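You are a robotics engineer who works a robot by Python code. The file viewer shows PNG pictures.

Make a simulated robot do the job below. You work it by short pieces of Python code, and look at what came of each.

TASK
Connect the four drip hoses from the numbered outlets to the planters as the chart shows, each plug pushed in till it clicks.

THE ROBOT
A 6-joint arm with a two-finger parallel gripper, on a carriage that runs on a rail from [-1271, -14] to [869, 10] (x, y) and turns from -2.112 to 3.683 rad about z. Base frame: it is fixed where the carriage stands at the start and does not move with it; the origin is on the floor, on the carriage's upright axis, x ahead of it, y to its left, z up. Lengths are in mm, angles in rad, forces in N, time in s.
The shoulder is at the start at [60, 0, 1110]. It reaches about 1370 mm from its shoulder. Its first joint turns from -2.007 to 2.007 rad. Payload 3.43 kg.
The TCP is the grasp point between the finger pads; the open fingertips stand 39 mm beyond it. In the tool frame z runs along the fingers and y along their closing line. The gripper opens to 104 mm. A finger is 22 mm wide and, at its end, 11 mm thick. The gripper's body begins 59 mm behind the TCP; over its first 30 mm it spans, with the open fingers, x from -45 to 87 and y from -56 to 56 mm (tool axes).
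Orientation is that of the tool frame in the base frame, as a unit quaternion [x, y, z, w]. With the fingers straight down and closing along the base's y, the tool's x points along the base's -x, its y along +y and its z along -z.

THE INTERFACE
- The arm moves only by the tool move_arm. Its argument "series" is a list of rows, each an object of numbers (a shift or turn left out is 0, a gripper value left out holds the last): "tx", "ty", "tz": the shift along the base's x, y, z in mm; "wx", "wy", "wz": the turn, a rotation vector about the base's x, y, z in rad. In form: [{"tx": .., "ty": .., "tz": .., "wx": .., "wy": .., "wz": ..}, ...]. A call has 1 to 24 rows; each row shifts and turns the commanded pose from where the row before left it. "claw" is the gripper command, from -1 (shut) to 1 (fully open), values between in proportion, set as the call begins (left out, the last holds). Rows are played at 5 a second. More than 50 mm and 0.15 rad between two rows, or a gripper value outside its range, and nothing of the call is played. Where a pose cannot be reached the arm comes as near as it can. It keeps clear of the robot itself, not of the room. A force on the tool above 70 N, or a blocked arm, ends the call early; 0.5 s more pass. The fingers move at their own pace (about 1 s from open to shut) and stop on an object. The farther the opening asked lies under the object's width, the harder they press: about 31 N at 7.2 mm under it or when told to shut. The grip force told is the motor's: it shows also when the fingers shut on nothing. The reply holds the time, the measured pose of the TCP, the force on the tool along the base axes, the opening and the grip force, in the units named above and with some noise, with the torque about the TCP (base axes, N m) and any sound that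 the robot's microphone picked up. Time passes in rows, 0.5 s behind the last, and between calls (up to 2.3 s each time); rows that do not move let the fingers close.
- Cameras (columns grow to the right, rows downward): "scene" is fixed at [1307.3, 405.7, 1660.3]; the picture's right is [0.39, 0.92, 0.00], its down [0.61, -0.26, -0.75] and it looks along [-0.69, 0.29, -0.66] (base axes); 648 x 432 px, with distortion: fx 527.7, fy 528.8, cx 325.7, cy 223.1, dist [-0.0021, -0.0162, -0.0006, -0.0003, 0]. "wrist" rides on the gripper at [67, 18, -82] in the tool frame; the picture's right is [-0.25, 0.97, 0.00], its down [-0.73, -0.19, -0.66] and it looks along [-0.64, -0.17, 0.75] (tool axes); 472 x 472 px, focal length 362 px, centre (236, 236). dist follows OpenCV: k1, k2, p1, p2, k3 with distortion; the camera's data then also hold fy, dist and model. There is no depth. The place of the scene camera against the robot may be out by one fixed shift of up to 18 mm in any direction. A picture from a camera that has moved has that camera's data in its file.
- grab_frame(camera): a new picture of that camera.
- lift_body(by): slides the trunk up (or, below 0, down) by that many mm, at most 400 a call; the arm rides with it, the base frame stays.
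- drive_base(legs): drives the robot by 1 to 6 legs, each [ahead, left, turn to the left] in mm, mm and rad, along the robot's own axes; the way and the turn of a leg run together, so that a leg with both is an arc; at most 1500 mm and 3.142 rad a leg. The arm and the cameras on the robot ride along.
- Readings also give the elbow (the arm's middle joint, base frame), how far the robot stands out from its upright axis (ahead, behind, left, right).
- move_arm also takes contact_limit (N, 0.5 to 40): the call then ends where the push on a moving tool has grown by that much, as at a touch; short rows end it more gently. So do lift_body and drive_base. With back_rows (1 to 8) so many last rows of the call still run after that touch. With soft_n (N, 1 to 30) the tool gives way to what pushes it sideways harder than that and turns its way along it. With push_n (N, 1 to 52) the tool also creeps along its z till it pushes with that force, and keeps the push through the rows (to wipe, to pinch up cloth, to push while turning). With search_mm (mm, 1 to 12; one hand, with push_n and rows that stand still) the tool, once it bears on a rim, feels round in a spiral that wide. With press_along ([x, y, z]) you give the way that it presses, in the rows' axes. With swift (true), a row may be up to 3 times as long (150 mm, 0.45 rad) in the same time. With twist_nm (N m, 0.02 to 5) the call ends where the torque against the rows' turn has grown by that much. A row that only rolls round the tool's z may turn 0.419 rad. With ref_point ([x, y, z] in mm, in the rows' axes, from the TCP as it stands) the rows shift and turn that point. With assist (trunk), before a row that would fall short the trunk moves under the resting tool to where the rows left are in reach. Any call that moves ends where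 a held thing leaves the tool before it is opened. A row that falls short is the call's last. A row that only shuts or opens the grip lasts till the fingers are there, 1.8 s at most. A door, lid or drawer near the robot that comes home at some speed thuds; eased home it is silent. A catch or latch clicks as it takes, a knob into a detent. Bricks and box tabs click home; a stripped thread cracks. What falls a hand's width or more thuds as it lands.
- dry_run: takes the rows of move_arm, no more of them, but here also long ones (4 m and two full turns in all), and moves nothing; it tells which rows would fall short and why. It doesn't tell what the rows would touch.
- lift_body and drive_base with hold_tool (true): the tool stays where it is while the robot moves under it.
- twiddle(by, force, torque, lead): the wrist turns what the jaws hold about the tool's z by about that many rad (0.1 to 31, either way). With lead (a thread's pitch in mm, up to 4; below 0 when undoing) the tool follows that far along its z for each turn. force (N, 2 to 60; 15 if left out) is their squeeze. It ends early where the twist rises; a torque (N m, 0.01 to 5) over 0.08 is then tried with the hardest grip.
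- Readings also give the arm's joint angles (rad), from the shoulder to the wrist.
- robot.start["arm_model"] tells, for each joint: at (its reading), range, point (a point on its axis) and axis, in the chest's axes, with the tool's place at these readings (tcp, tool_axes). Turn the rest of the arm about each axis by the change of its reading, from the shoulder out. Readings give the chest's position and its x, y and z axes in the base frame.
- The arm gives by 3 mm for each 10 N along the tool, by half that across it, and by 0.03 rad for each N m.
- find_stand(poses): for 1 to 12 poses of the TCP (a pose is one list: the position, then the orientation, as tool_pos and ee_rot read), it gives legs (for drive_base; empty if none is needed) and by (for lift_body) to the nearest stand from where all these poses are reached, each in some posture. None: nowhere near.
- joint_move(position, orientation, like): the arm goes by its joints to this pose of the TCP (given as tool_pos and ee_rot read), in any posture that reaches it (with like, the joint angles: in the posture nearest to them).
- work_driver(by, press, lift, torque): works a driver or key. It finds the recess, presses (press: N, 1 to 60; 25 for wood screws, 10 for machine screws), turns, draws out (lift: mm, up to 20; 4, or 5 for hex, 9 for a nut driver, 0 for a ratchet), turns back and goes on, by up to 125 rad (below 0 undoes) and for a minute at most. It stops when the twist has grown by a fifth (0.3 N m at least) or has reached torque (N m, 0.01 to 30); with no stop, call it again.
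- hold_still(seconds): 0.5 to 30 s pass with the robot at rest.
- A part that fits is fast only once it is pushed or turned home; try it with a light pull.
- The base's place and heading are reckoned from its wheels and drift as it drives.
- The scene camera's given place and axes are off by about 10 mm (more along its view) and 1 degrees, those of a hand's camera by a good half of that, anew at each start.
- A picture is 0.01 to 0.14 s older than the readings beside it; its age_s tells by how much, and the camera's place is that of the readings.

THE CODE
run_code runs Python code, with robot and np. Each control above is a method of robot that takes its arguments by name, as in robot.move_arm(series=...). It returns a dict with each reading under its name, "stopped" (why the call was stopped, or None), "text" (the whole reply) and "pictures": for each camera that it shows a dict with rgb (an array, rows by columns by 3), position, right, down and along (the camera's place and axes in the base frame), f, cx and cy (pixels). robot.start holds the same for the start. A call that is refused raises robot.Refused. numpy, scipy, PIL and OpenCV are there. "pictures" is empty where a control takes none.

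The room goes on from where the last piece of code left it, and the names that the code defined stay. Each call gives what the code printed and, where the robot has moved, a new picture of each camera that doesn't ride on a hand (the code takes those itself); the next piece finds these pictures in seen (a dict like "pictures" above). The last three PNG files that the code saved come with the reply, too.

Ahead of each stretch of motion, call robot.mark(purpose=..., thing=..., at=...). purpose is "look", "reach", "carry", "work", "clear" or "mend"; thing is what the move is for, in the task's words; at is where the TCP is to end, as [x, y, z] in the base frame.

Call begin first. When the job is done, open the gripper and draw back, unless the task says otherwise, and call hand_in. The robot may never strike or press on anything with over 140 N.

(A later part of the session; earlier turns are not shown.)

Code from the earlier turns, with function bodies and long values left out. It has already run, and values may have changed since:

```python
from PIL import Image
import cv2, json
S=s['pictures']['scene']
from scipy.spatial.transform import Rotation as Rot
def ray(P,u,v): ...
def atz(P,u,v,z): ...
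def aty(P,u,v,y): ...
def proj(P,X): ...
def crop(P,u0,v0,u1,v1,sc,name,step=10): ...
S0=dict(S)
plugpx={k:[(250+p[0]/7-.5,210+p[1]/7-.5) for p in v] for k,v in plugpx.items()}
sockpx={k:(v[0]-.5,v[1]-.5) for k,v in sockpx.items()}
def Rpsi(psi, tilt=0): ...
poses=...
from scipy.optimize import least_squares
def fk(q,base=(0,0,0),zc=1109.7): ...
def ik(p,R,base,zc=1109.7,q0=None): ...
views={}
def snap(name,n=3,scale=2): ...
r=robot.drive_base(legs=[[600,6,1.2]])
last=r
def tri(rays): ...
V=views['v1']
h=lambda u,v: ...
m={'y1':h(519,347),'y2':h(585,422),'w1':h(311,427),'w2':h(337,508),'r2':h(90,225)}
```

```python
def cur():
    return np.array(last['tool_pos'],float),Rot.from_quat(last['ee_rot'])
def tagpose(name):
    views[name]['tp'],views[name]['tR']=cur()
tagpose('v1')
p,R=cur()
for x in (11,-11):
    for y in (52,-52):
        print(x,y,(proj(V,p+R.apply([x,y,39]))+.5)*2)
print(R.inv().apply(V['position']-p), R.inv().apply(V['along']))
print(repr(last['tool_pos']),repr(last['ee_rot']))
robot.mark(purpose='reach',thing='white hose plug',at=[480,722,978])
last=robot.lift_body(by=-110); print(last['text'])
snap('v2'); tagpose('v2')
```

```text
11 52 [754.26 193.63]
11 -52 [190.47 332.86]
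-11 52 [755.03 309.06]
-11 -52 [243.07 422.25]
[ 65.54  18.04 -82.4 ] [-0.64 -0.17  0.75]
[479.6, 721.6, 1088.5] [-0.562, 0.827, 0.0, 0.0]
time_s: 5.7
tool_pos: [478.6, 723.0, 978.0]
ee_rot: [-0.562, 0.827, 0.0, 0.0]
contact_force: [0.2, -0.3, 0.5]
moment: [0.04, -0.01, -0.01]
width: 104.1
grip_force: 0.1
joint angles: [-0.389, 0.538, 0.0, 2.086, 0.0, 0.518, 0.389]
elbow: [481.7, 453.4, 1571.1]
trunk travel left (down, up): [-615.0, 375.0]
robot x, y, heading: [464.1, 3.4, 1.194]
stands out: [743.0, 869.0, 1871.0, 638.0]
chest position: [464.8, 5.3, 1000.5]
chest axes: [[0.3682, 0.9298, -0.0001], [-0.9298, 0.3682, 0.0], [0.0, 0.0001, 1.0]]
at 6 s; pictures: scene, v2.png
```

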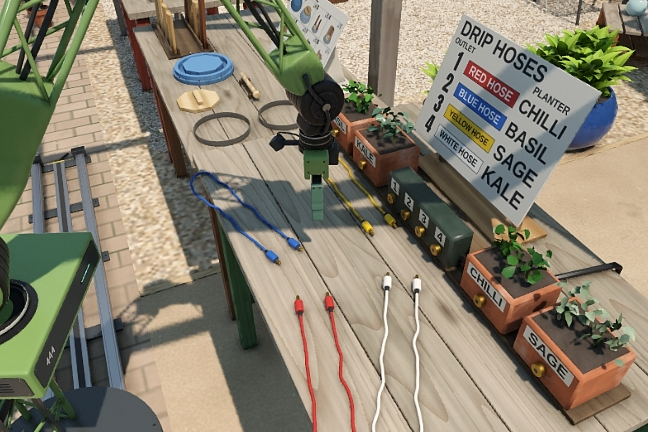

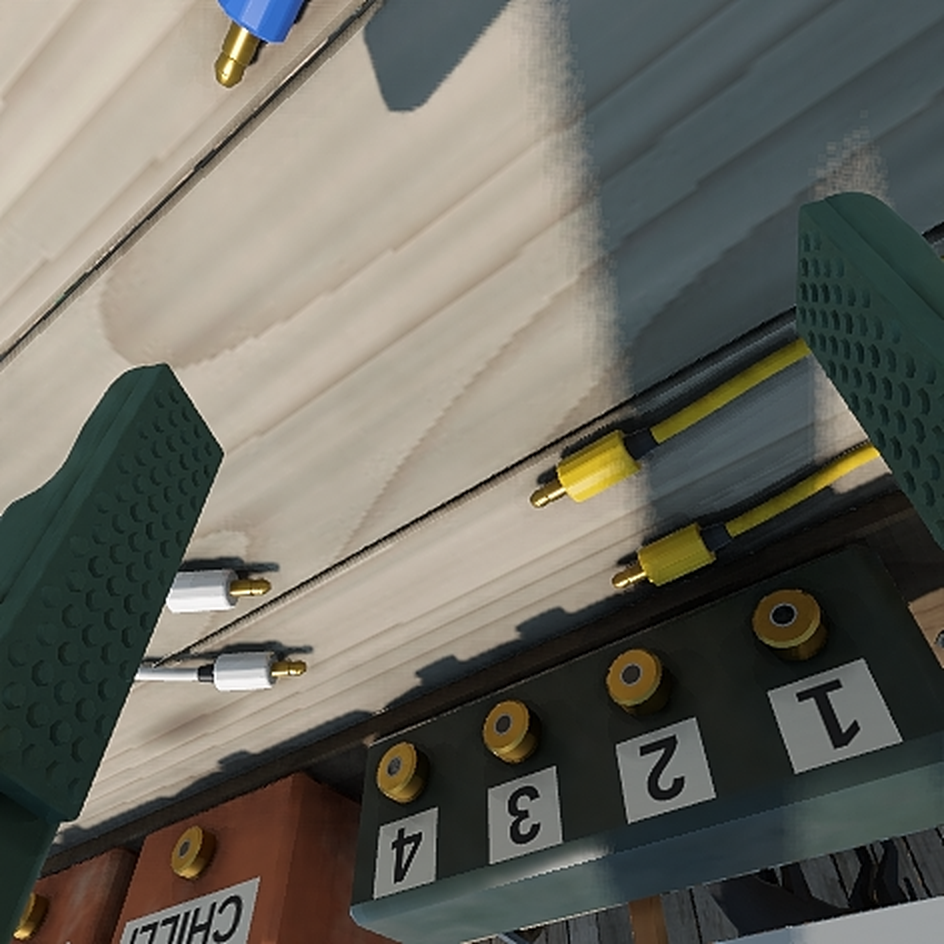

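```python
for i in range(6):
    g=robot.grab_frame(camera='wrist'); P=g['pictures']['wrist']; print(P['position'],np.round(P['along'],4).tolist(),np.round(P['right'],4).tolist())
print(g['text'],g['taken'])
V=views['v2']
Rc=np.array([V['right'],V['down'],V['along']]).T
Rtc0=(Rpsi(np.degrees(1.194)).as_matrix().T@Rc); print(np.round(Rtc0,4).tolist())
CT={'position':np.array([67,18,-82.]),'right':Rtc0[:,0],'down':Rtc0[:,1],'along':Rtc0[:,2],'f':362,'cx':236,'cy':236}
for px,y in [((165,364),-52),((224,452),-52),((78,815),-52),((801,208),52),((797,324),52),((944,548),52)]:
    print(px,aty(CT,*h(*px),y))
V1=views['v1']
m1={'1':(180+1043/6,130+503/6),'2':(180+707/6,130+678/6),'3':(180+410/6,130+833/6),'4':(180+147/6,130+965/6)}
m1={k:(a-.5,b-.5) for k,(a,b) in m1.items()}
m2={'1':h(783,616),'2':h(630,674),'3':h(504,724),'4':h(395,766)}
for k in m1: print(k,*tri([ray(V1,*m1[k]),ray(V,*m2[k])]))
crop(V,0,160,130,430,5,'a.png'); crop(V,380,80,472,290,6,'b.png'); crop(V,80,0,170,60,12,'c.png')
```

```text
[ 438.6  666.7 1062. ] [0.387, 0.5316, -0.7535] [-0.8073, 0.5901, 0.0017]
[ 438.6  666.7 1062. ] [0.387, 0.5316, -0.7535] [-0.8073, 0.5901, 0.0017]
[ 438.6  666.7 1062. ] [0.387, 0.5316, -0.7535] [-0.8073, 0.5901, 0.0017]
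[ 438.6  666.7 1062. ] [0.387, 0.5316, -0.7535] [-0.8073, 0.5901, 0.0017]
[ 438.6  666.7 1062. ] [0.387, 0.5316, -0.7535] [-0.8073, 0.5901, 0.0017]
[ 438.6  666.7 1062. ] [0.387, 0.5316, -0.7535] [-0.8073, 0.5901, 0.0017]
taken 
[[-0.2517, -0.7289, -0.6367], [0.9678, -0.1907, -0.1643], [-0.0017, -0.6575, 0.7535]]
(165, 364) [ 13.29 -52.    27.14]
(224, 452) [ -8.33 -52.    28.1 ]
(78, 815) [ -8.49 -52.   -42.29]
(801, 208) [19.17 52.   16.19]
(797, 324) [ 0.86 52.   16.  ]
(944, 548) [  0.16  52.   -29.79]
1 [472.1  897.67 902.86] [0.5, 0.5]
2 [533.52 900.46 900.91] [0.2, 0.2]
3 [595.02 902.37 900.41] [0.7, 0.7]
4 [655.87 902.47 900.59] [0.9, 0.9]
at 6 s; pictures: a.png, b.png, c.png
```

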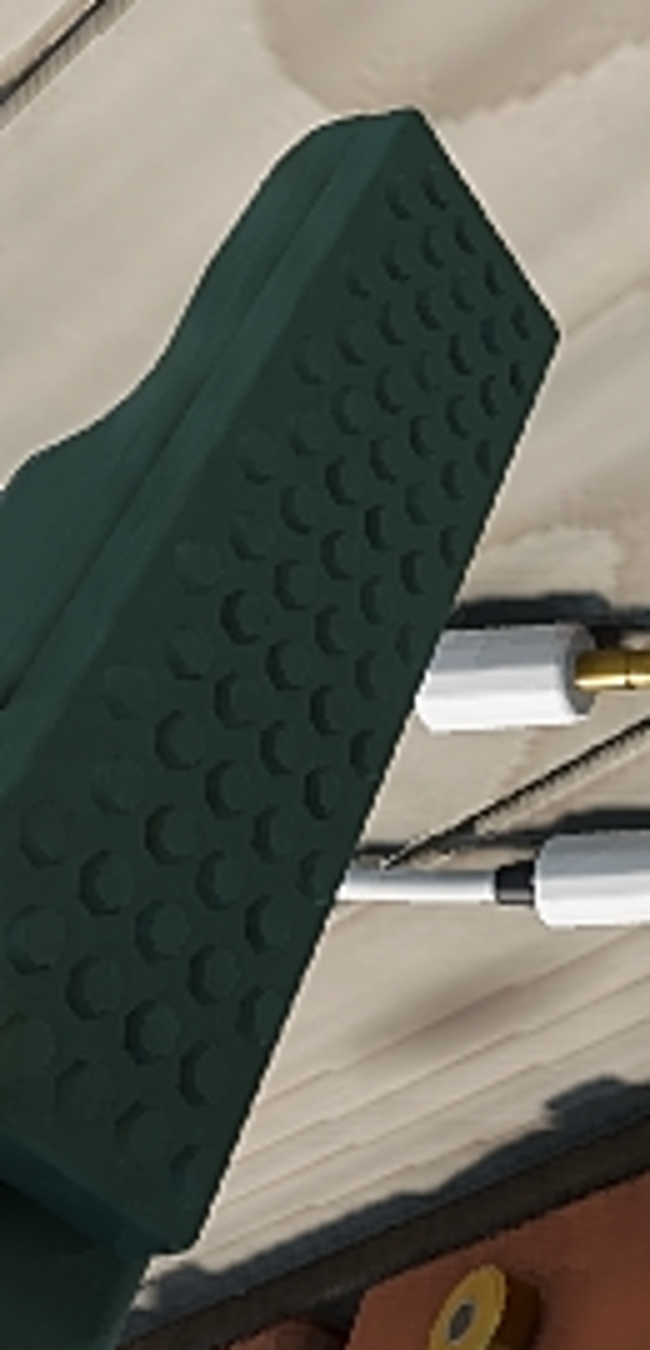

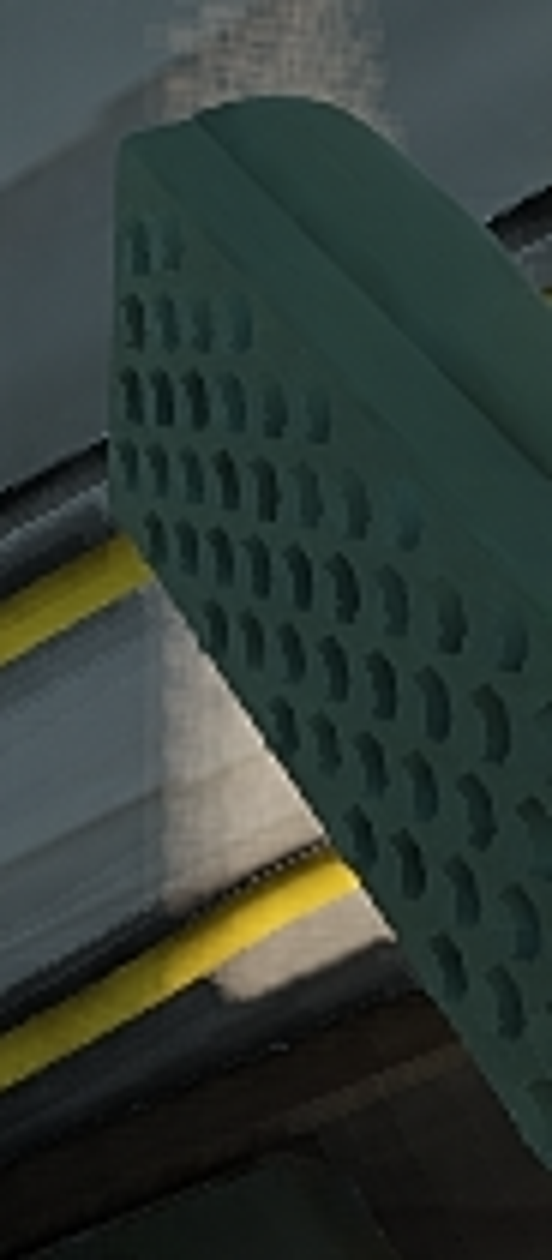

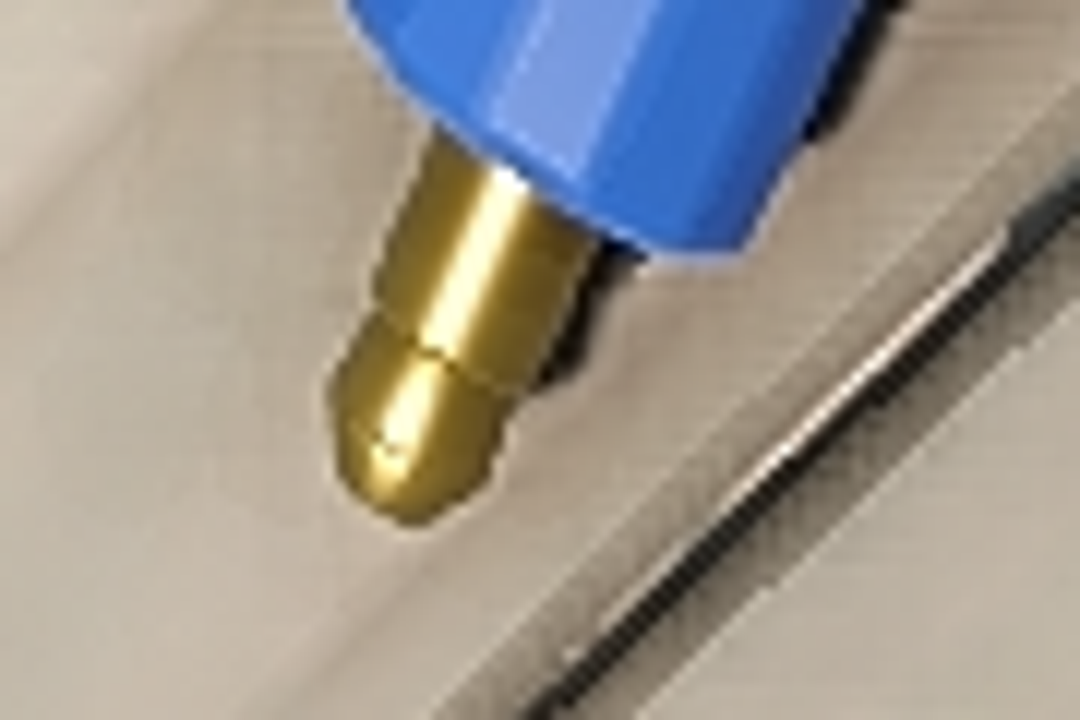

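```python
from scipy.interpolate import CubicSpline, PchipInterpolator
cmd={'p':np.array([478.9,722.6,978.8]),'R':Rpsi(np.degrees(1.194))}
def claw_for(w): return float(np.clip(2*w/104.-1,-1,1))
def rows_for(way,step=42,astep=0.135,ease=True,nmin=1):
    # way: list of (p,R); smooth path through them from the commanded pose
    ps=np.array([cmd['p']]+[np.array(w[0],float) for w in way]); Rs=[cmd['R']]+[w[1] for w in way]
    rv=[np.zeros(3)]
    for R in Rs[1:]: rv.append((R*Rs[0].inv()).as_rotvec())
    rv=np.array(rv)
    seg=np.maximum(np.maximum(np.linalg.norm(np.diff(ps,axis=0),axis=1)/step,np.linalg.norm(np.diff(rv,axis=0),axis=1)/astep),1e-3)
    t=np.r_[0,np.cumsum(seg)]
    f=PchipInterpolator(t,np.c_[ps,rv])
    n=max(nmin,int(np.ceil(t[-1]+(1.0 if ease and t[-1]>1.5 else 0))))
    while True:
        wts=np.ones(n)
        if ease and n>=3: wts[0]=.55; wts[-1]=.45
        tt=np.r_[0,np.cumsum(wts)]/wts.sum()*t[-1]
        X=f(tt); rows=[]; ok=True
        for a,b in zip(X[:-1],X[1:]):
            d=b[:3]-a[:3]; w=(Rot.from_rotvec(b[3:])*Rot.from_rotvec(a[3:]).inv()).as_rotvec()
            if np.linalg.norm(d)>49.5 or np.linalg.norm(w)>0.149: ok=False
            rows.append(dict(zip(('tx','ty','tz','wx','wy','wz'),[float(x) for x in np.r_[d,w]])))
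        if ok: return rows
        n+=1
log=[]
def show(r):
    p,R=np.array(r['tool_pos']),Rot.from_quat(r['ee_rot'])
    extra=[l for l in r['text'].split('\n') if l.split(':')[0] not in ('time_s','tool_pos','ee_rot','contact_force','moment','width','grip_force','joint angles','elbow','trunk travel left (down, up)','robot x, y, heading','stands out','chest position','chest axes')]
    print('t',r['time_s'],'pos',p,'err',p-cmd['p'],'rot err(deg)',np.degrees((R*cmd['R'].inv()).as_rotvec()),'F',r['contact_force'],'M',r['moment'],'w',r['width'],'g',r['grip_force'],'stop',r['stopped'],extra)
def go(way,width=None,step=42,astep=0.135,ease=True,nmin=1,hold=0,**kw):
    global last
    rows=rows_for(way,step,astep,ease,nmin)+[{'tx':0.}]*hold
    if width is not None: kw['claw']=claw_for(width)
    assert len(rows)<=24,len(rows)
    last=robot.move_arm(series=rows,**kw); log.append(last)
    cmd['p']=np.array(way[-1][0],float); cmd['R']=way[-1][1]
    show(last); return last
def look(name,scale=2):
    P=snap(name,scale=scale); tagpose(name); P['cp']=cmd['p'].copy(); P['cR']=cmd['R']; P['width']=last['width']
    print(name,'cam in cmd tool frame',cmd['R'].inv().apply(P['position']-cmd['p']))
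    return P
robot.mark(purpose='reach',thing='white hose plug',at=[690,795,955])
go([((590,765,972),Rpsi(108))],width=48)
print(last['pictures'].keys())
look('v3');
```

```text
t 7.6 pos [590.2 763.3 973.9] err [ 0.2 -1.7  1.9] rot err(deg) [-0.16 -0.03 -0.02] F [-0.3, -0.5, 0.2] M [0.02, -0.02, 0.0] w 48.5 g 0.0 stop None ["joints allow a turn about the tool's z of: [3.491, -2.443]"]
dict_keys([])
v3 cam in cmd tool frame [ 68.97  16.84 -83.2 ]
at 8 s; pictures: scene, v3.png
```

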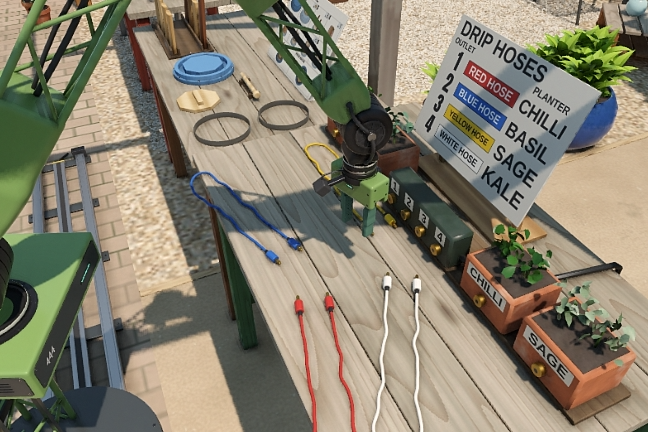

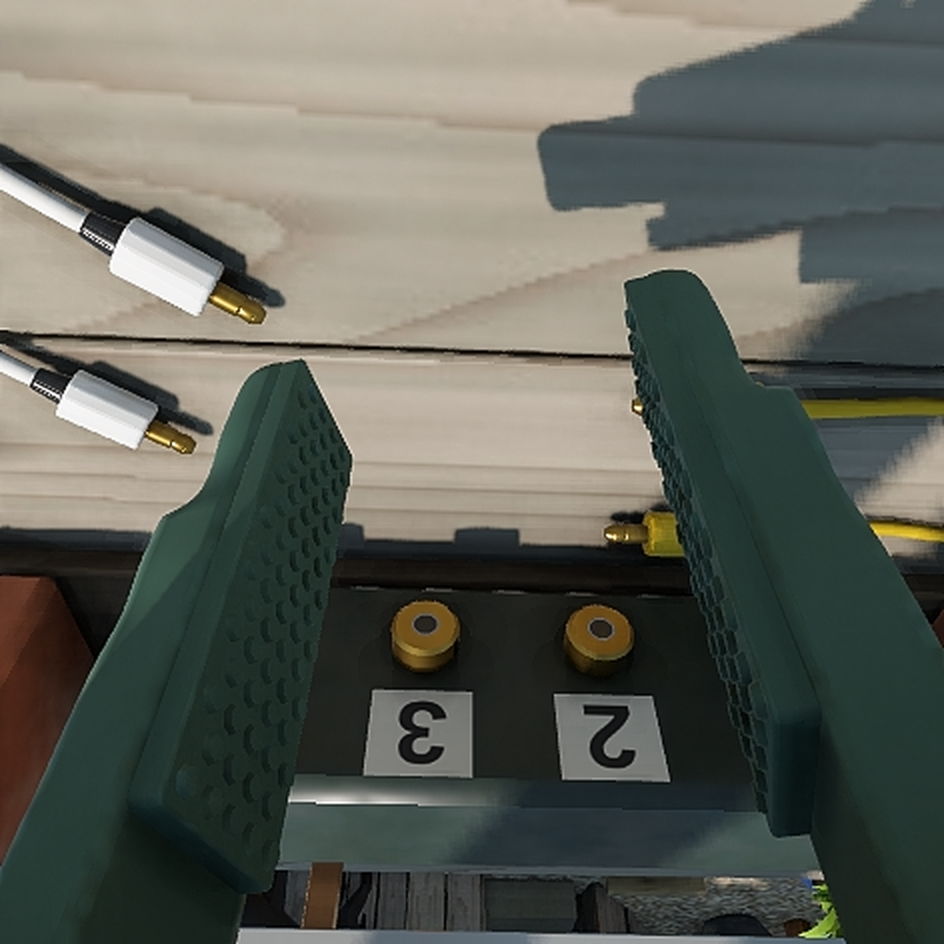

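```python
def shifted(P,dy):
    Q=dict(P); Q['position']=P['position']+np.array([0,dy,0]); return Q
for a,b,s in [((165,364),(302,360),-1),((224,452),(353,460),-1),((801,208),(625,283),1),((78,815),(268,890),-1)]:
    print(tri([ray(shifted(CT,-s*52.05),*h(*a)),ray(shifted(CT,-s*24.25),*h(*b))]))
V1,V2,V3=views['v1'],views['v2'],views['v3']
m3={'2':h(601,628),'3':h(425,624)}
for k in m3: print(k,*tri([ray(V1,*m1[k]),ray(V2,*m2[k]),ray(V3,*m3[k])]),*tri([ray(V2,*m2[k]),ray(V3,*m3[k])]))
tips={'w1':[h(313,427),h(271,587),h(265,319)],'w2':[h(338,508),h(306,668),h(195,448)],'y2':[h(583,423),h(613,582),h(604,534)],'y1':[h(517,348),h(531,501),h(631,405)]}
for k,v in tips.items(): print(k,*tri([ray(P,*x) for P,x in zip((V1,V2,V3),v)]))
crop(V3,0,80,160,240,7,'a.png')
crop(seen['scene'],310,130,410,250,9,'b.png')
```

```text
(array([ 6.77, -6.13, 34.65]), [2.6, 2.6])
(array([-11.88,  -1.8 ,  27.35]), [3.5, 3.5])
(array([12.87,  3.36, 23.63]), [2.4, 2.4])
(array([ -1.23,   5.68, -51.12]), [5.0, 5.0])
2 [535.8  905.34 895.54] [0.3, 1.7, 1.5] [535.89 905.52 895.56] [1.6, 1.6]
3 [599.14 907.88 894.61] [0.6, 1.9, 1.3] [599.42 909.01 894.15] [1.6, 1.6]
w1 [651.52 809.12 858.04] [0.5, 2.2, 2.1]
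w2 [682.94 862.16 857.51] [0.3, 2.0, 1.9]
y2 [531.41 894.29 857.96] [0.7, 1.6, 0.9]
y1 [533.65 833.43 858.12] [0.2, 1.6, 1.5]
at 8 s; pictures: a.png, b.png
```

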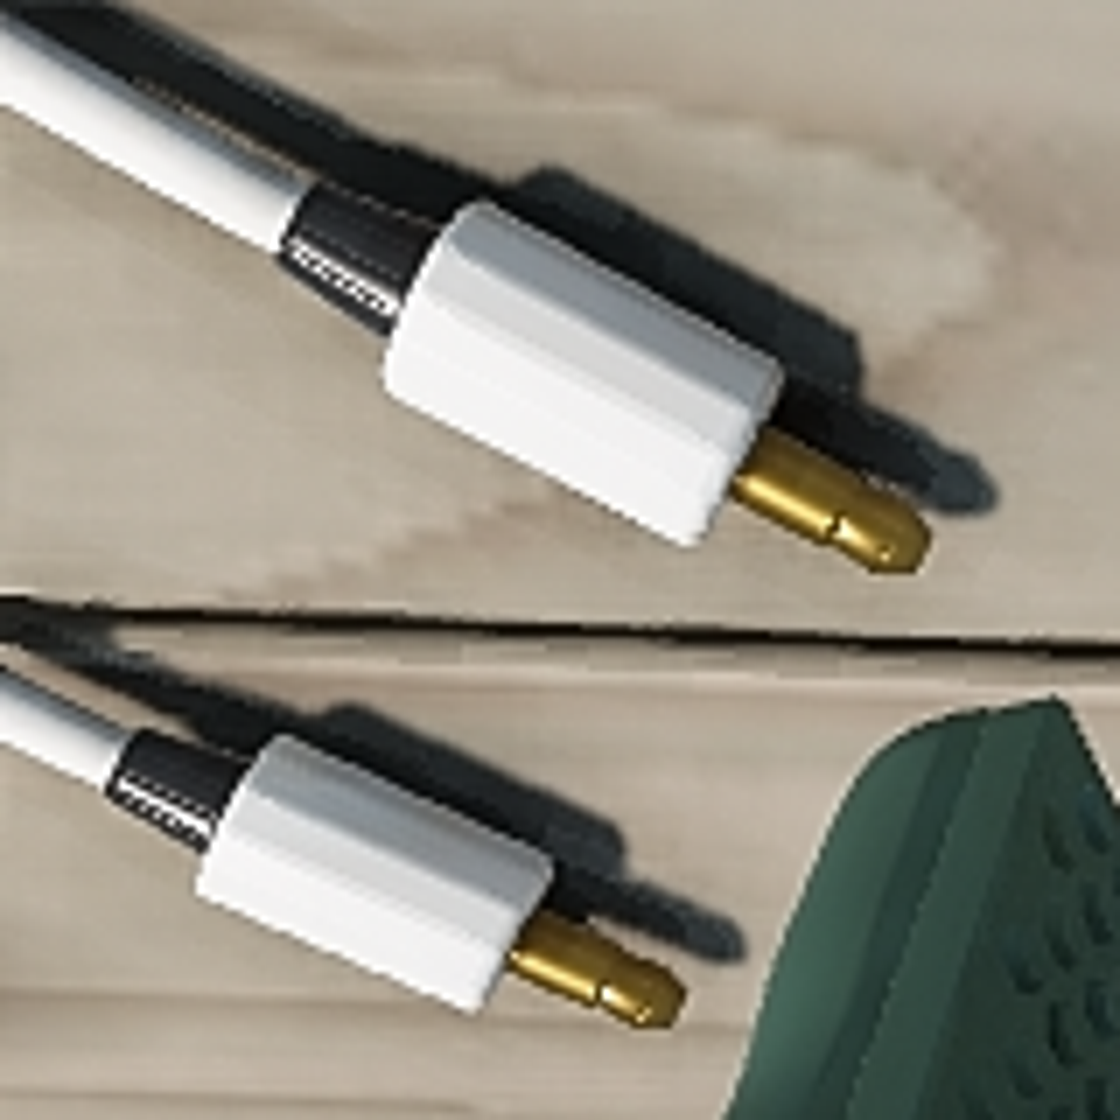

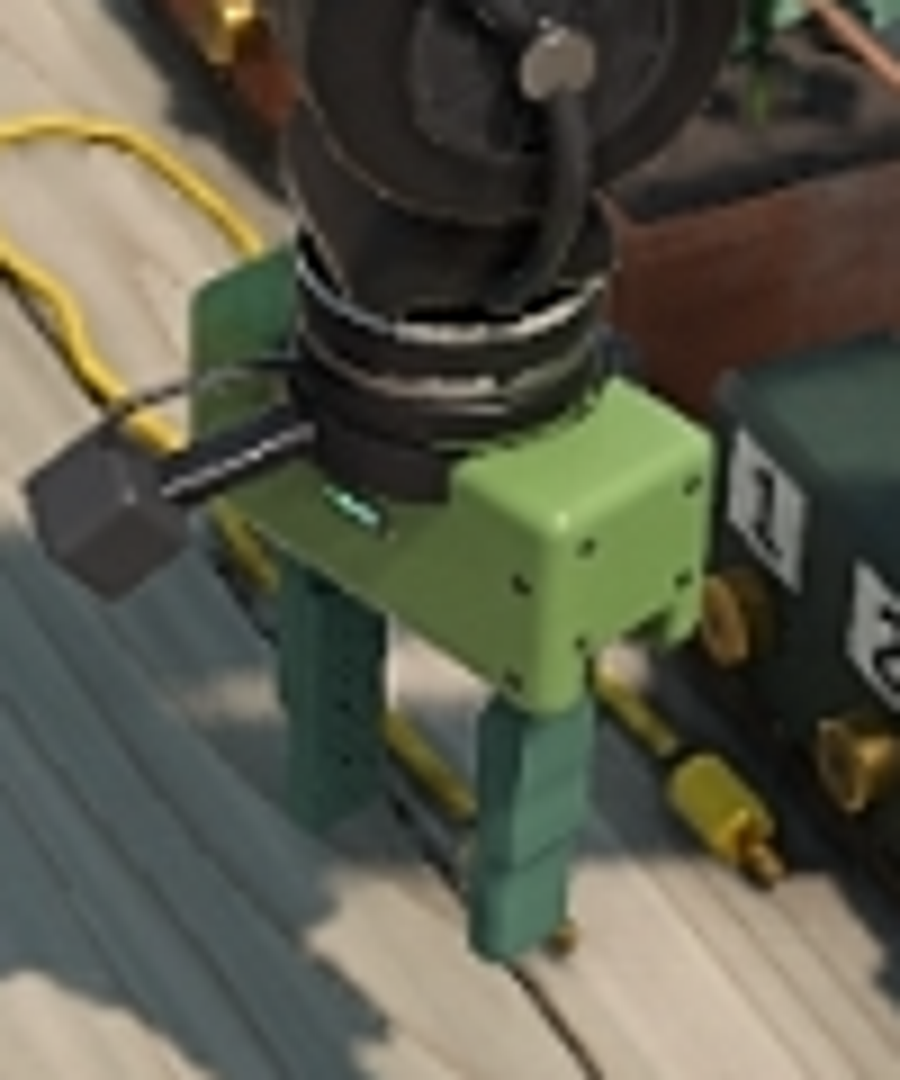

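```python
for dy in (0,-1.5,-2.6,-3.5):
    C=shifted(CT,dy); print('dy',dy)
    print(' open',[aty(C,*h(*px),y) for px,y in [((165,364),-52),((224,452),-52),((78,815),-52),((801,208),52),((797,324),52)]])
    print(' 48  ',[aty(C,*h(*px),y) for px,y in [((302,360),-24.25),((353,460),-24.25),((268,890),-24.25),((160,800),-24.25),((625,283),24.25)]])
c7=lambda u,v,u0=0,v0=80,s=7:(u0+u/s-.5,v0+v/s-.5)
for nm,pts in {'w1':[(478,198),(383,385),(785,367),(693,548),(928,552),(292,215)],'w2':[(283,732),(195,888),(555,865),(478,1012),(686,1008),(118,760)]}.items():
    Q=np.array([atz(V3,*c7(*p),858) for p in pts]); b=(Q[0]+Q[1])/2; f=(Q[2]+Q[3])/2
    print(nm,'back',b,'front',f,'tip',Q[4],'collar',Q[5],'len',np.linalg.norm(f-b),'w',np.linalg.norm(Q[0]-Q[1]),np.linalg.norm(Q[2]-Q[3]),'pin',np.linalg.norm(Q[4]-f),'hd',np.degrees(np.arctan2(*(Q[4]-Q[5])[[1,0]])))
```

```text
dy 0
 open [array([ 13.29, -52.  ,  27.14]), array([ -8.33, -52.  ,  28.1 ]), array([ -8.49, -52.  , -42.29]), array([19.17, 52.  , 16.19]), array([ 0.86, 52.  , 16.  ])]
 48   [array([ 13.06, -24.25,  17.67]), array([ -9.53, -24.25,  18.69]), array([ -8.95, -24.25, -53.07]), array([ 12.85, -24.25, -53.11]), array([ 32.  ,  24.25, -16.97])]
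dy -1.5
 open [array([ 14.44, -52.  ,  24.8 ]), array([ -6.72, -52.  ,  25.74]), array([ -6.87, -52.  , -43.14]), array([17.06, 52.  , 20.52]), array([-2.06, 52.  , 20.33])]
 48   [array([ 14.98, -24.25,  14.13]), array([ -6.82, -24.25,  15.12]), array([ -6.25, -24.25, -54.1 ]), array([ 14.77, -24.25, -54.14]), array([23.6 , 24.25, -1.37])]
dy -2.6
 open [array([ 15.28, -52.  ,  23.08]), array([ -5.53, -52.  ,  24.01]), array([ -5.69, -52.  , -43.76]), array([15.51, 52.  , 23.7 ]), array([-4.2, 52. , 23.5])]
 48   [array([ 16.38, -24.25,  11.54]), array([ -4.82, -24.25,  12.5 ]), array([ -4.27, -24.25, -54.85]), array([ 16.18, -24.25, -54.89]), array([17.44, 24.25, 10.08])]
dy -3.5
 open [array([ 15.98, -52.  ,  21.68]), array([ -4.57, -52.  ,  22.59]), array([ -4.72, -52.  , -44.27]), array([14.25, 52.  , 26.29]), array([-5.95, 52.  , 26.09])]
 48   [array([ 17.53, -24.25,   9.42]), array([ -3.19, -24.25,  10.35]), array([ -2.66, -24.25, -55.47]), array([ 17.34, -24.25, -55.5 ]), array([12.4 , 24.25, 19.44])]
w1 back [689.01 785.38 858.  ] front [666.67 798.61 858.  ] tip [651.71 806.41 858.  ] collar [698.2  779.45 858.  ] len 25.96128483702066 w 20.154931905369512 20.354350372596873 pin 16.87067643469448 hd 149.89027846176583
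w2 back [719.83 837.9  858.  ] front [697.33 851.69 858.  ] tip [682.3  859.29 858.  ] collar [729.13 832.67 858.  ] len 26.387142104406664 w 23.001930851393688 22.168121492487277 pin 16.845531376077602 hd 150.3874080390631
at 8 s; pictures: none, as the robot has not moved
```

```python
fr=[robot.grab_frame(camera='scene')['pictures']['scene']['rgb'].astype(float) for i in range(6)]
S3=dict(S); S3['rgb']=np.mean(fr,0).round().astype(np.uint8)
from PIL import ImageDraw
def overlay(P,box,sc,name,pts=(),lines=(),col=(255,0,255)):
    im=crop(P,*box,sc,name); d=ImageDraw.Draw(im)
    t=lambda X:tuple((proj(P,X)+.5-np.array(box[:2]))*sc)
    for X in pts:
        u,v=t(X); d.ellipse([u-3,v-3,u+3,v+3],outline=col)
    for A,B in lines: d.line([t(A),t(B)],fill=col)
    im.save(name)
def fingerlines(p,R,w,z0=-39,z1=39):
    L=[]
    for s in (1,-1):
        c=[p+R.apply([x,s*w/2,z]) for x,z in ((11,z0),(11,z1),(-11,z1),(-11,z0))]
        L+=list(zip(c,c[1:]+c[:1]))
    return L
overlay(S0,(0,170,140,340),7,'a.png',lines=fingerlines(np.array([671.6,251.3,1090.1]),Rpsi(0),104))
overlay(S3,(310,130,410,250),9,'b.png',lines=fingerlines(cur()[0],Rpsi(108),48.5))
```

```text
at 8 s; pictures: a.png, b.png
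```

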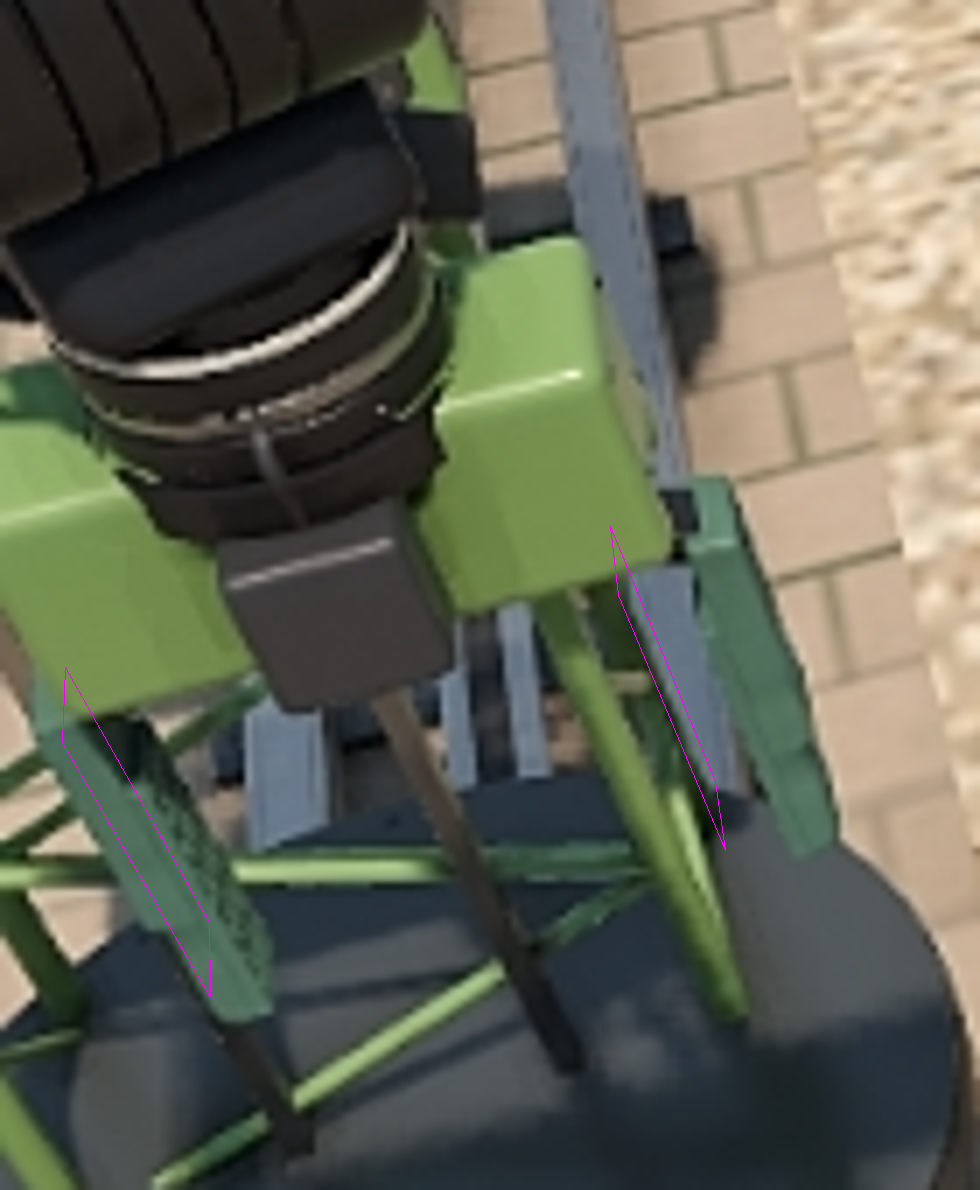

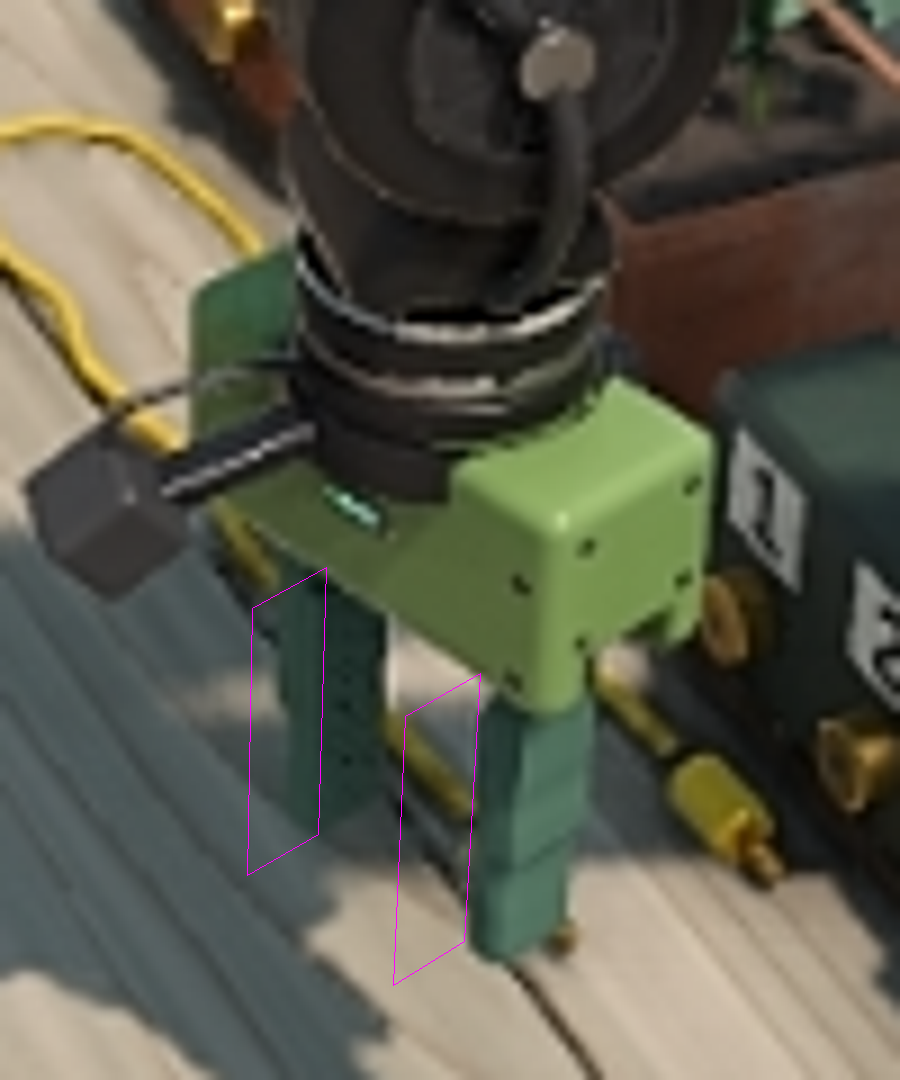

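```python
robot.mark(purpose='reach',thing='white hose plug',at=[677,797,925])
go([((650,788,955),Rpsi(135)),((677,797,925),Rpsi(150))],width=36)
look('v4');
```

```text
t 9.3 pos [677.8 798.5 924.7] err [ 0.8  1.5 -0.3] rot err(deg) [-0.05  0.25 -0.02] F [0.7, -0.3, 1.3] M [0.0, 0.03, 0.01] w 35.6 g 0.1 stop None ["joints allow a turn about the tool's z of: [4.189, -1.571]"]
v4 cam in cmd tool frame [ 67.55  14.81 -81.4 ]
at 9 s; pictures: scene, v4.png
```

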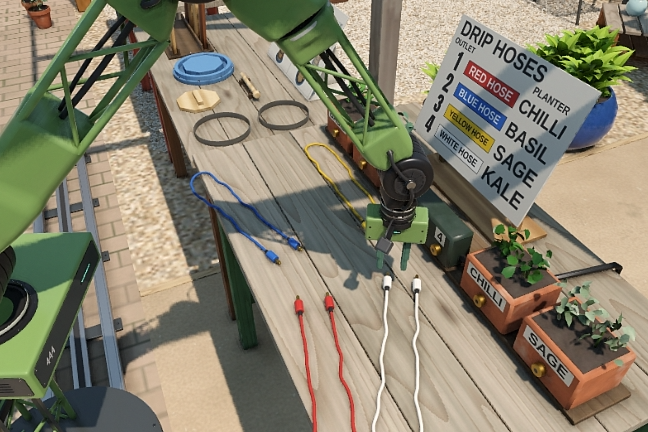

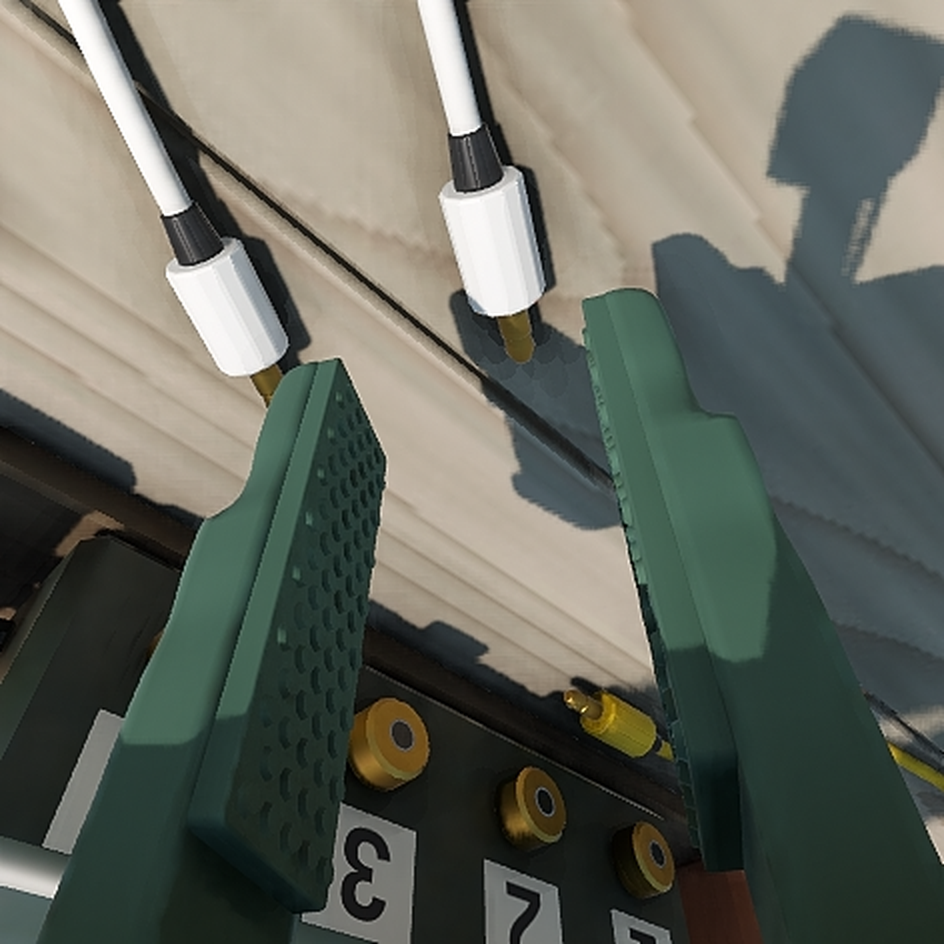

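```python
from scipy import ndimage as ndi
def hole(P,u,v,rad=None):
    sc=4; R_=14
    M=np.array([[1/sc,0,u-R_],[0,1/sc,v-R_]],float); n=2*R_*sc+1
    im=cv2.warpAffine(P['rgb'].astype(np.float32),M,(n,n),flags=cv2.INTER_CUBIC|cv2.WARP_INVERSE_MAP)
    rb=(im[...,0]-im[...,2]); c=R_*sc
    yy,xx=np.mgrid[:n,:n]; rr=np.hypot(xx-c,yy-c)/sc
    hi=np.percentile(rb[rr<10],85); lo=np.percentile(rb[rr<2],30)
    mask=rb<(hi+lo)/2; lab,_=ndi.label(mask); l=lab[c,c]
    mk=ndi.binary_fill_holes(lab==l)
    if l==0 or mk[0].any() or mk[-1].any() or mk[:,0].any() or mk[:,-1].any(): print('hole fail',u,v); return (u,v)
    cy,cx=ndi.center_of_mass(mk); return (u-R_+cx/sc,v-R_+cy/sc)
obs=[]  # (view, point, (u,v), sigma)
g={'v1':dict(m1,chilli=h(234,675)),'v2':dict(m2,chilli=h(183,852)),'v3':m3,'v4':{'3':h(402,736),'2':h(544,800),'1':h(657,853)}}
for vn,d in g.items():
    for k,px in d.items():
        q=hole(views[vn],*px); print(vn,k,np.array(px),np.array(q)); obs.append((vn,k,q,.4))
for k,v in tips.items():
    for vn,x in zip(('v1','v2','v3'),v): obs.append((vn,'t'+k,x,1.0))
obs+= [('v4','tw1',h(521,360),1.5),('v4','ty2',h(569,696),1.5)]
# label corners
lab={'v1':{'3a':(180+372/6-.5,130+988/6-.5),'3b':(180+533/6-.5,130+910/6-.5),'3c':(180+546/6-.5,130+1038/6-.5),'3d':(180+379/6-.5,130+1120/6-.5),'2a':(180+669/6-.5,130+838/6-.5),'2b':(180+852/6-.5,130+755/6-.5),'2c':(180+886/6-.5,130+890/6-.5),'2d':(180+694/6-.5,130+980/6-.5)},
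'v2':{'3a':h(487,789),'3b':h(555,767),'3c':h(565,845),'3d':h(493,866),'2a':h(615,745),'2b':h(696,718),'2c':h(716,799),'2d':h(630,823)},
'v3':{'3a':h(372,689),'3b':h(472,691),'3c':h(473,778),'3d':h(363,775),'2a':h(554,694),'2b':h(653,696),'2c':h(670,782),'2d':h(563,780)},
'v4':{'3b':h(416,831),'2a':h(485,859),'2b':h(559,888)}}
for vn,d in lab.items():
    for k,px in d.items():
        gr=cv2.cvtColor(views[vn]['rgb'],cv2.COLOR_RGB2GRAY)
        q=cv2.cornerSubPix(gr,np.array([[px]],np.float32),(3,3),(-1,-1),(3,30,.01))[0,0]
        if np.linalg.norm(q-np.array(px))>1.5: q=px
        obs.append((vn,k,tuple(q),.6))
Rtc_nom=np.mean([ (views[v]['tR'].as_matrix().T@np.array([views[v]['right'],views[v]['down'],views[v]['along']]).T) for v in views],0)
Rtc_nom=Rot.from_matrix(Rtc_nom); print(np.round(Rtc_nom.as_matrix(),4).tolist())
ptc_nom=np.array([67,17.5,-82.])
def toolpose(P):
    Rc=Rot.from_matrix(np.array([P['right'],P['down'],P['along']]).T); R1=Rc*Rtc_nom.inv()
    R=Rot.concatenate([R1,P['tR']]).mean(); p=(P['position']-R.apply(ptc_nom)+P['tp'])/2
    return p,R
def camfrom(p,R,he):
    M=(R*Rot.from_rotvec(he[3:6])*Rtc_nom).as_matrix()
    return {'position':p+R.apply(ptc_nom+he[:3]),'right':M[:,0],'down':M[:,1],'along':M[:,2],'f':362.,'cx':235.5,'cy':235.5}
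fing=[(104.1,-1,1,h(165,364)),(104.1,-1,-1,h(224,452)),(104.1,1,1,h(801,208)),(104.1,1,-1,h(797,324)),
      (48.5,-1,1,h(302,360)),(48.5,-1,-1,h(353,460)),(48.5,1,1,h(625,283)),
      (35.8,-1,1,h(338,359)),(35.8,-1,-1,h(386,461)),(35.8,1,1,h(583,301))]
def BA(usefing=True,verbose=True):
    vs=sorted({o[0] for o in obs}); ps=sorted({o[1] for o in obs if sum(q[1]==o[1] for q in obs)>1}); ws=sorted({f[0] for f in fing})
    tp={v:toolpose(views[v]) for v in vs}
    X0=[tri([ray(views[o[0]],*o[2]) for o in obs if o[1]==k])[0] for k in ps]
    x0=np.r_[np.zeros(6),np.zeros(6*len(vs)),np.ravel(X0),10.5,0,[15]*len(ws)]
    def un(x):
        he=x[:6]; dv=x[6:6+6*len(vs)].reshape(-1,6); X=x[6+6*len(vs):6+6*len(vs)+3*len(ps)].reshape(-1,3); fg=x[6+6*len(vs)+3*len(ps):]
        cams={v:camfrom(tp[v][0]+d[:3],Rot.from_rotvec(d[3:])*tp[v][1],he) for v,d in zip(vs,dv)}
        return he,dv,dict(zip(ps,X)),fg,cams
    def f(x):
        he,dv,X,fg,cams=un(x); r=[he[:2]/6,he[2:3]/.01,he[3:]/.012,(dv[:,:3]/.6).ravel(),(dv[:,3:]/.0015).ravel(),[fg[1]/1.5]]
        for v,k,px,s in obs:
            if k in X: r.append((proj(cams[v],X[k])-px)/s)
        if usefing:
            C=camfrom(np.zeros(3),Rot.identity(),he)
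            for w,sy,sx,px in fing: r.append((proj(C,[sx*fg[0],sy*(w/2+fg[1]),fg[2+ws.index(w)]])-px)/2.)
        return np.concatenate(r)
    s=least_squares(f,x0,loss='soft_l1',f_scale=2); he,dv,X,fg,cams=un(s.x)
    if verbose:
        print('cost',s.cost,'he',he[:3],np.degrees(he[3:]),'fingers',ws,fg); print('dv',np.c_[dv[:,:3],np.degrees(dv[:,3:])])
        for k in ps: print(k,X[k])
    return he,X,cams
BA(False); HE,PX,cams=BA(True)
```

```text
v1 1 [353.33 213.33] [353.77 213.18]
v1 2 [297.33 242.5 ] [297.36 242.59]
v1 3 [247.83 268.33] [247.82 268.19]
v1 4 [204.   290.33] [204.31 290.83]
v1 chilli [116.5 337. ] [116.58 336.21]
v2 1 [391.  307.5] [391.26 306.98]
v2 2 [314.5 336.5] [315.18 336.71]
v2 3 [251.5 361.5] [251.11 361.66]
v2 4 [197.  382.5] [196.63 382.85]
v2 chilli [ 91.  425.5] [ 91.66 423.8 ]
v3 2 [300.  313.5] [300.15 313.98]
v3 3 [212.  311.5] [212.27 311.62]
v4 3 [200.5 367.5] [200.67 367.14]
v4 2 [271.5 399.5] [272.11 400.52]
v4 1 [328. 426.] [328.29 426.67]
[[-0.2522, -0.7295, -0.6358], [0.9677, -0.1904, -0.1655], [-0.0003, -0.657, 0.7539]]
cost 6.369050235185433 he [-4.21 -2.78 -0.  ] [-0.13 -0.03  0.17] fingers [35.8, 48.5, 104.1] [-132.25   -0.     66.83   80.94   11.67]
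dv [[-0.19  0.25  0.1   0.01  0.    0.02]
 [ 0.21 -0.35 -0.2  -0.01  0.02 -0.04]
 [-0.04  0.16 -0.05 -0.   -0.03  0.02]
 [ 0.01 -0.06  0.15  0.01  0.02 -0.01]]
1 [476.3  904.93 898.74]
2 [538.17 905.94 898.58]
2a [555.02 918.01 917.46]
2b [521.24 917.17 917.71]
2c [521.04 917.37 947.61]
2d [555.13 917.77 947.74]
3 [600.21 906.88 898.41]
3a [617.25 918.93 917.43]
3b [583.03 918.46 917.35]
3c [582.97 918.94 947.53]
3d [616.99 919.88 947.2 ]
4 [662.89 908.65 897.45]
chilli [815.22 910.81 896.99]
tw1 [651.53 810.5  861.51]
tw2 [682.16 862.07 861.45]
ty1 [535.76 834.82 861.76]
ty2 [533.76 894.53 862.06]
cost 7.186406132513652 he [-4.39 -1.47 -0.  ] [-0.08 -0.    0.42] fingers [35.8, 48.5, 104.1] [10.42  0.79 12.34 14.62 25.18]
dv [[-0.24  0.24  0.05  0.01  0.01  0.03]
 [ 0.2  -0.41 -0.21 -0.01  0.02 -0.04]
 [ 0.06  0.16 -0.05 -0.   -0.03  0.02]
 [-0.03 -0.01  0.21  0.01  0.02 -0.01]]
1 [476.21 905.06 898.69]
2 [538.04 905.82 898.55]
2a [554.92 917.82 917.44]
2b [521.16 917.11 917.67]
2c [520.94 917.31 947.55]
2d [555.   917.57 947.69]
3 [600.06 906.52 898.4 ]
3a [617.12 918.49 917.42]
3b [582.92 918.16 917.33]
3c [582.84 918.64 947.5 ]
3d [616.84 919.45 947.18]
4 [662.7  908.   897.48]
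chilli [814.95 909.51 897.09]
tw1 [651.   809.95 861.54]
tw2 [681.83 861.38 861.5 ]
ty1 [535.35 834.73 861.79]
ty2 [533.62 894.43 862.03]
at 9 s; pictures: none, as the robot has not moved
```

```python
ZP=861.6
def cam(name):
    C=camfrom(*toolpose(views[name]),HE); C['rgb']=views[name]['rgb']; return C
def plug_wire(c,psi,pitch=0,D=18.,L=26.,pin=16.):
    a=Rot.from_euler('zy',[0,0]).apply([np.cos(np.radians(psi))*np.cos(np.radians(pitch)),np.sin(np.radians(psi))*np.cos(np.radians(pitch)),np.sin(np.radians(pitch))])
    e1=np.cross([0,0,1.],a); e1/=np.linalg.norm(e1); e2=np.cross(a,e1); Ls=[]
    for s,r in ((-L/2,D/2),(L/2,D/2),(L/2+pin-3,3.5),(-L/2-11,4)):
        ring=[c+a*s+r*(np.cos(t)*e1+np.sin(t)*e2) for t in np.linspace(0,2*np.pi,25)]
        Ls+=list(zip(ring[:-1],ring[1:]))
    Ls.append((c-a*(L/2+11),c+a*(L/2+pin)))
    return Ls
C4=dict(cams['v4']); C4['rgb']=views['v4']['rgb']
pts=[h(440,196),h(523,172),h(469,303),h(545,285),h(521,360),h(466,133)]
Q=np.array([atz(C4,*p,ZP) for p in pts]); print(Q)
b=(Q[0]+Q[1])/2; f=(Q[2]+Q[3])/2; print(b,f,np.linalg.norm(Q[0]-Q[1]),np.linalg.norm(Q[2]-Q[3]),np.degrees(np.arctan2(*(Q[4]-Q[5])[[1,0]])))
psi=150.; tip=PX['tw1']; a=np.array([np.cos(np.radians(psi)),np.sin(np.radians(psi)),0]); c=tip-29*a; print(c)
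overlay(C4,(190,40,310,200),7,'a.png',lines=plug_wire(c,psi))
C3=dict(cams['v3']); C3['rgb']=views['v3']['rgb']
overlay(C3,(0,80,160,240),7,'b.png',lines=plug_wire(c,psi)+plug_wire(PX['tw2']-29*a,psi))
```

```text
[[690.73 795.53 861.6 ]
 [682.41 780.7  861.6 ]
 [670.04 808.2  861.6 ]
 [661.33 793.51 861.6 ]
 [650.99 810.1  861.6 ]
 [695.36 783.43 861.6 ]]
[686.57 788.11 861.6 ] [665.68 800.86 861.6 ] 17.00161867122201 17.066604967925084 148.99544001800467
[676.11 795.45 861.54]
at 9 s; pictures: a.png, b.png
```

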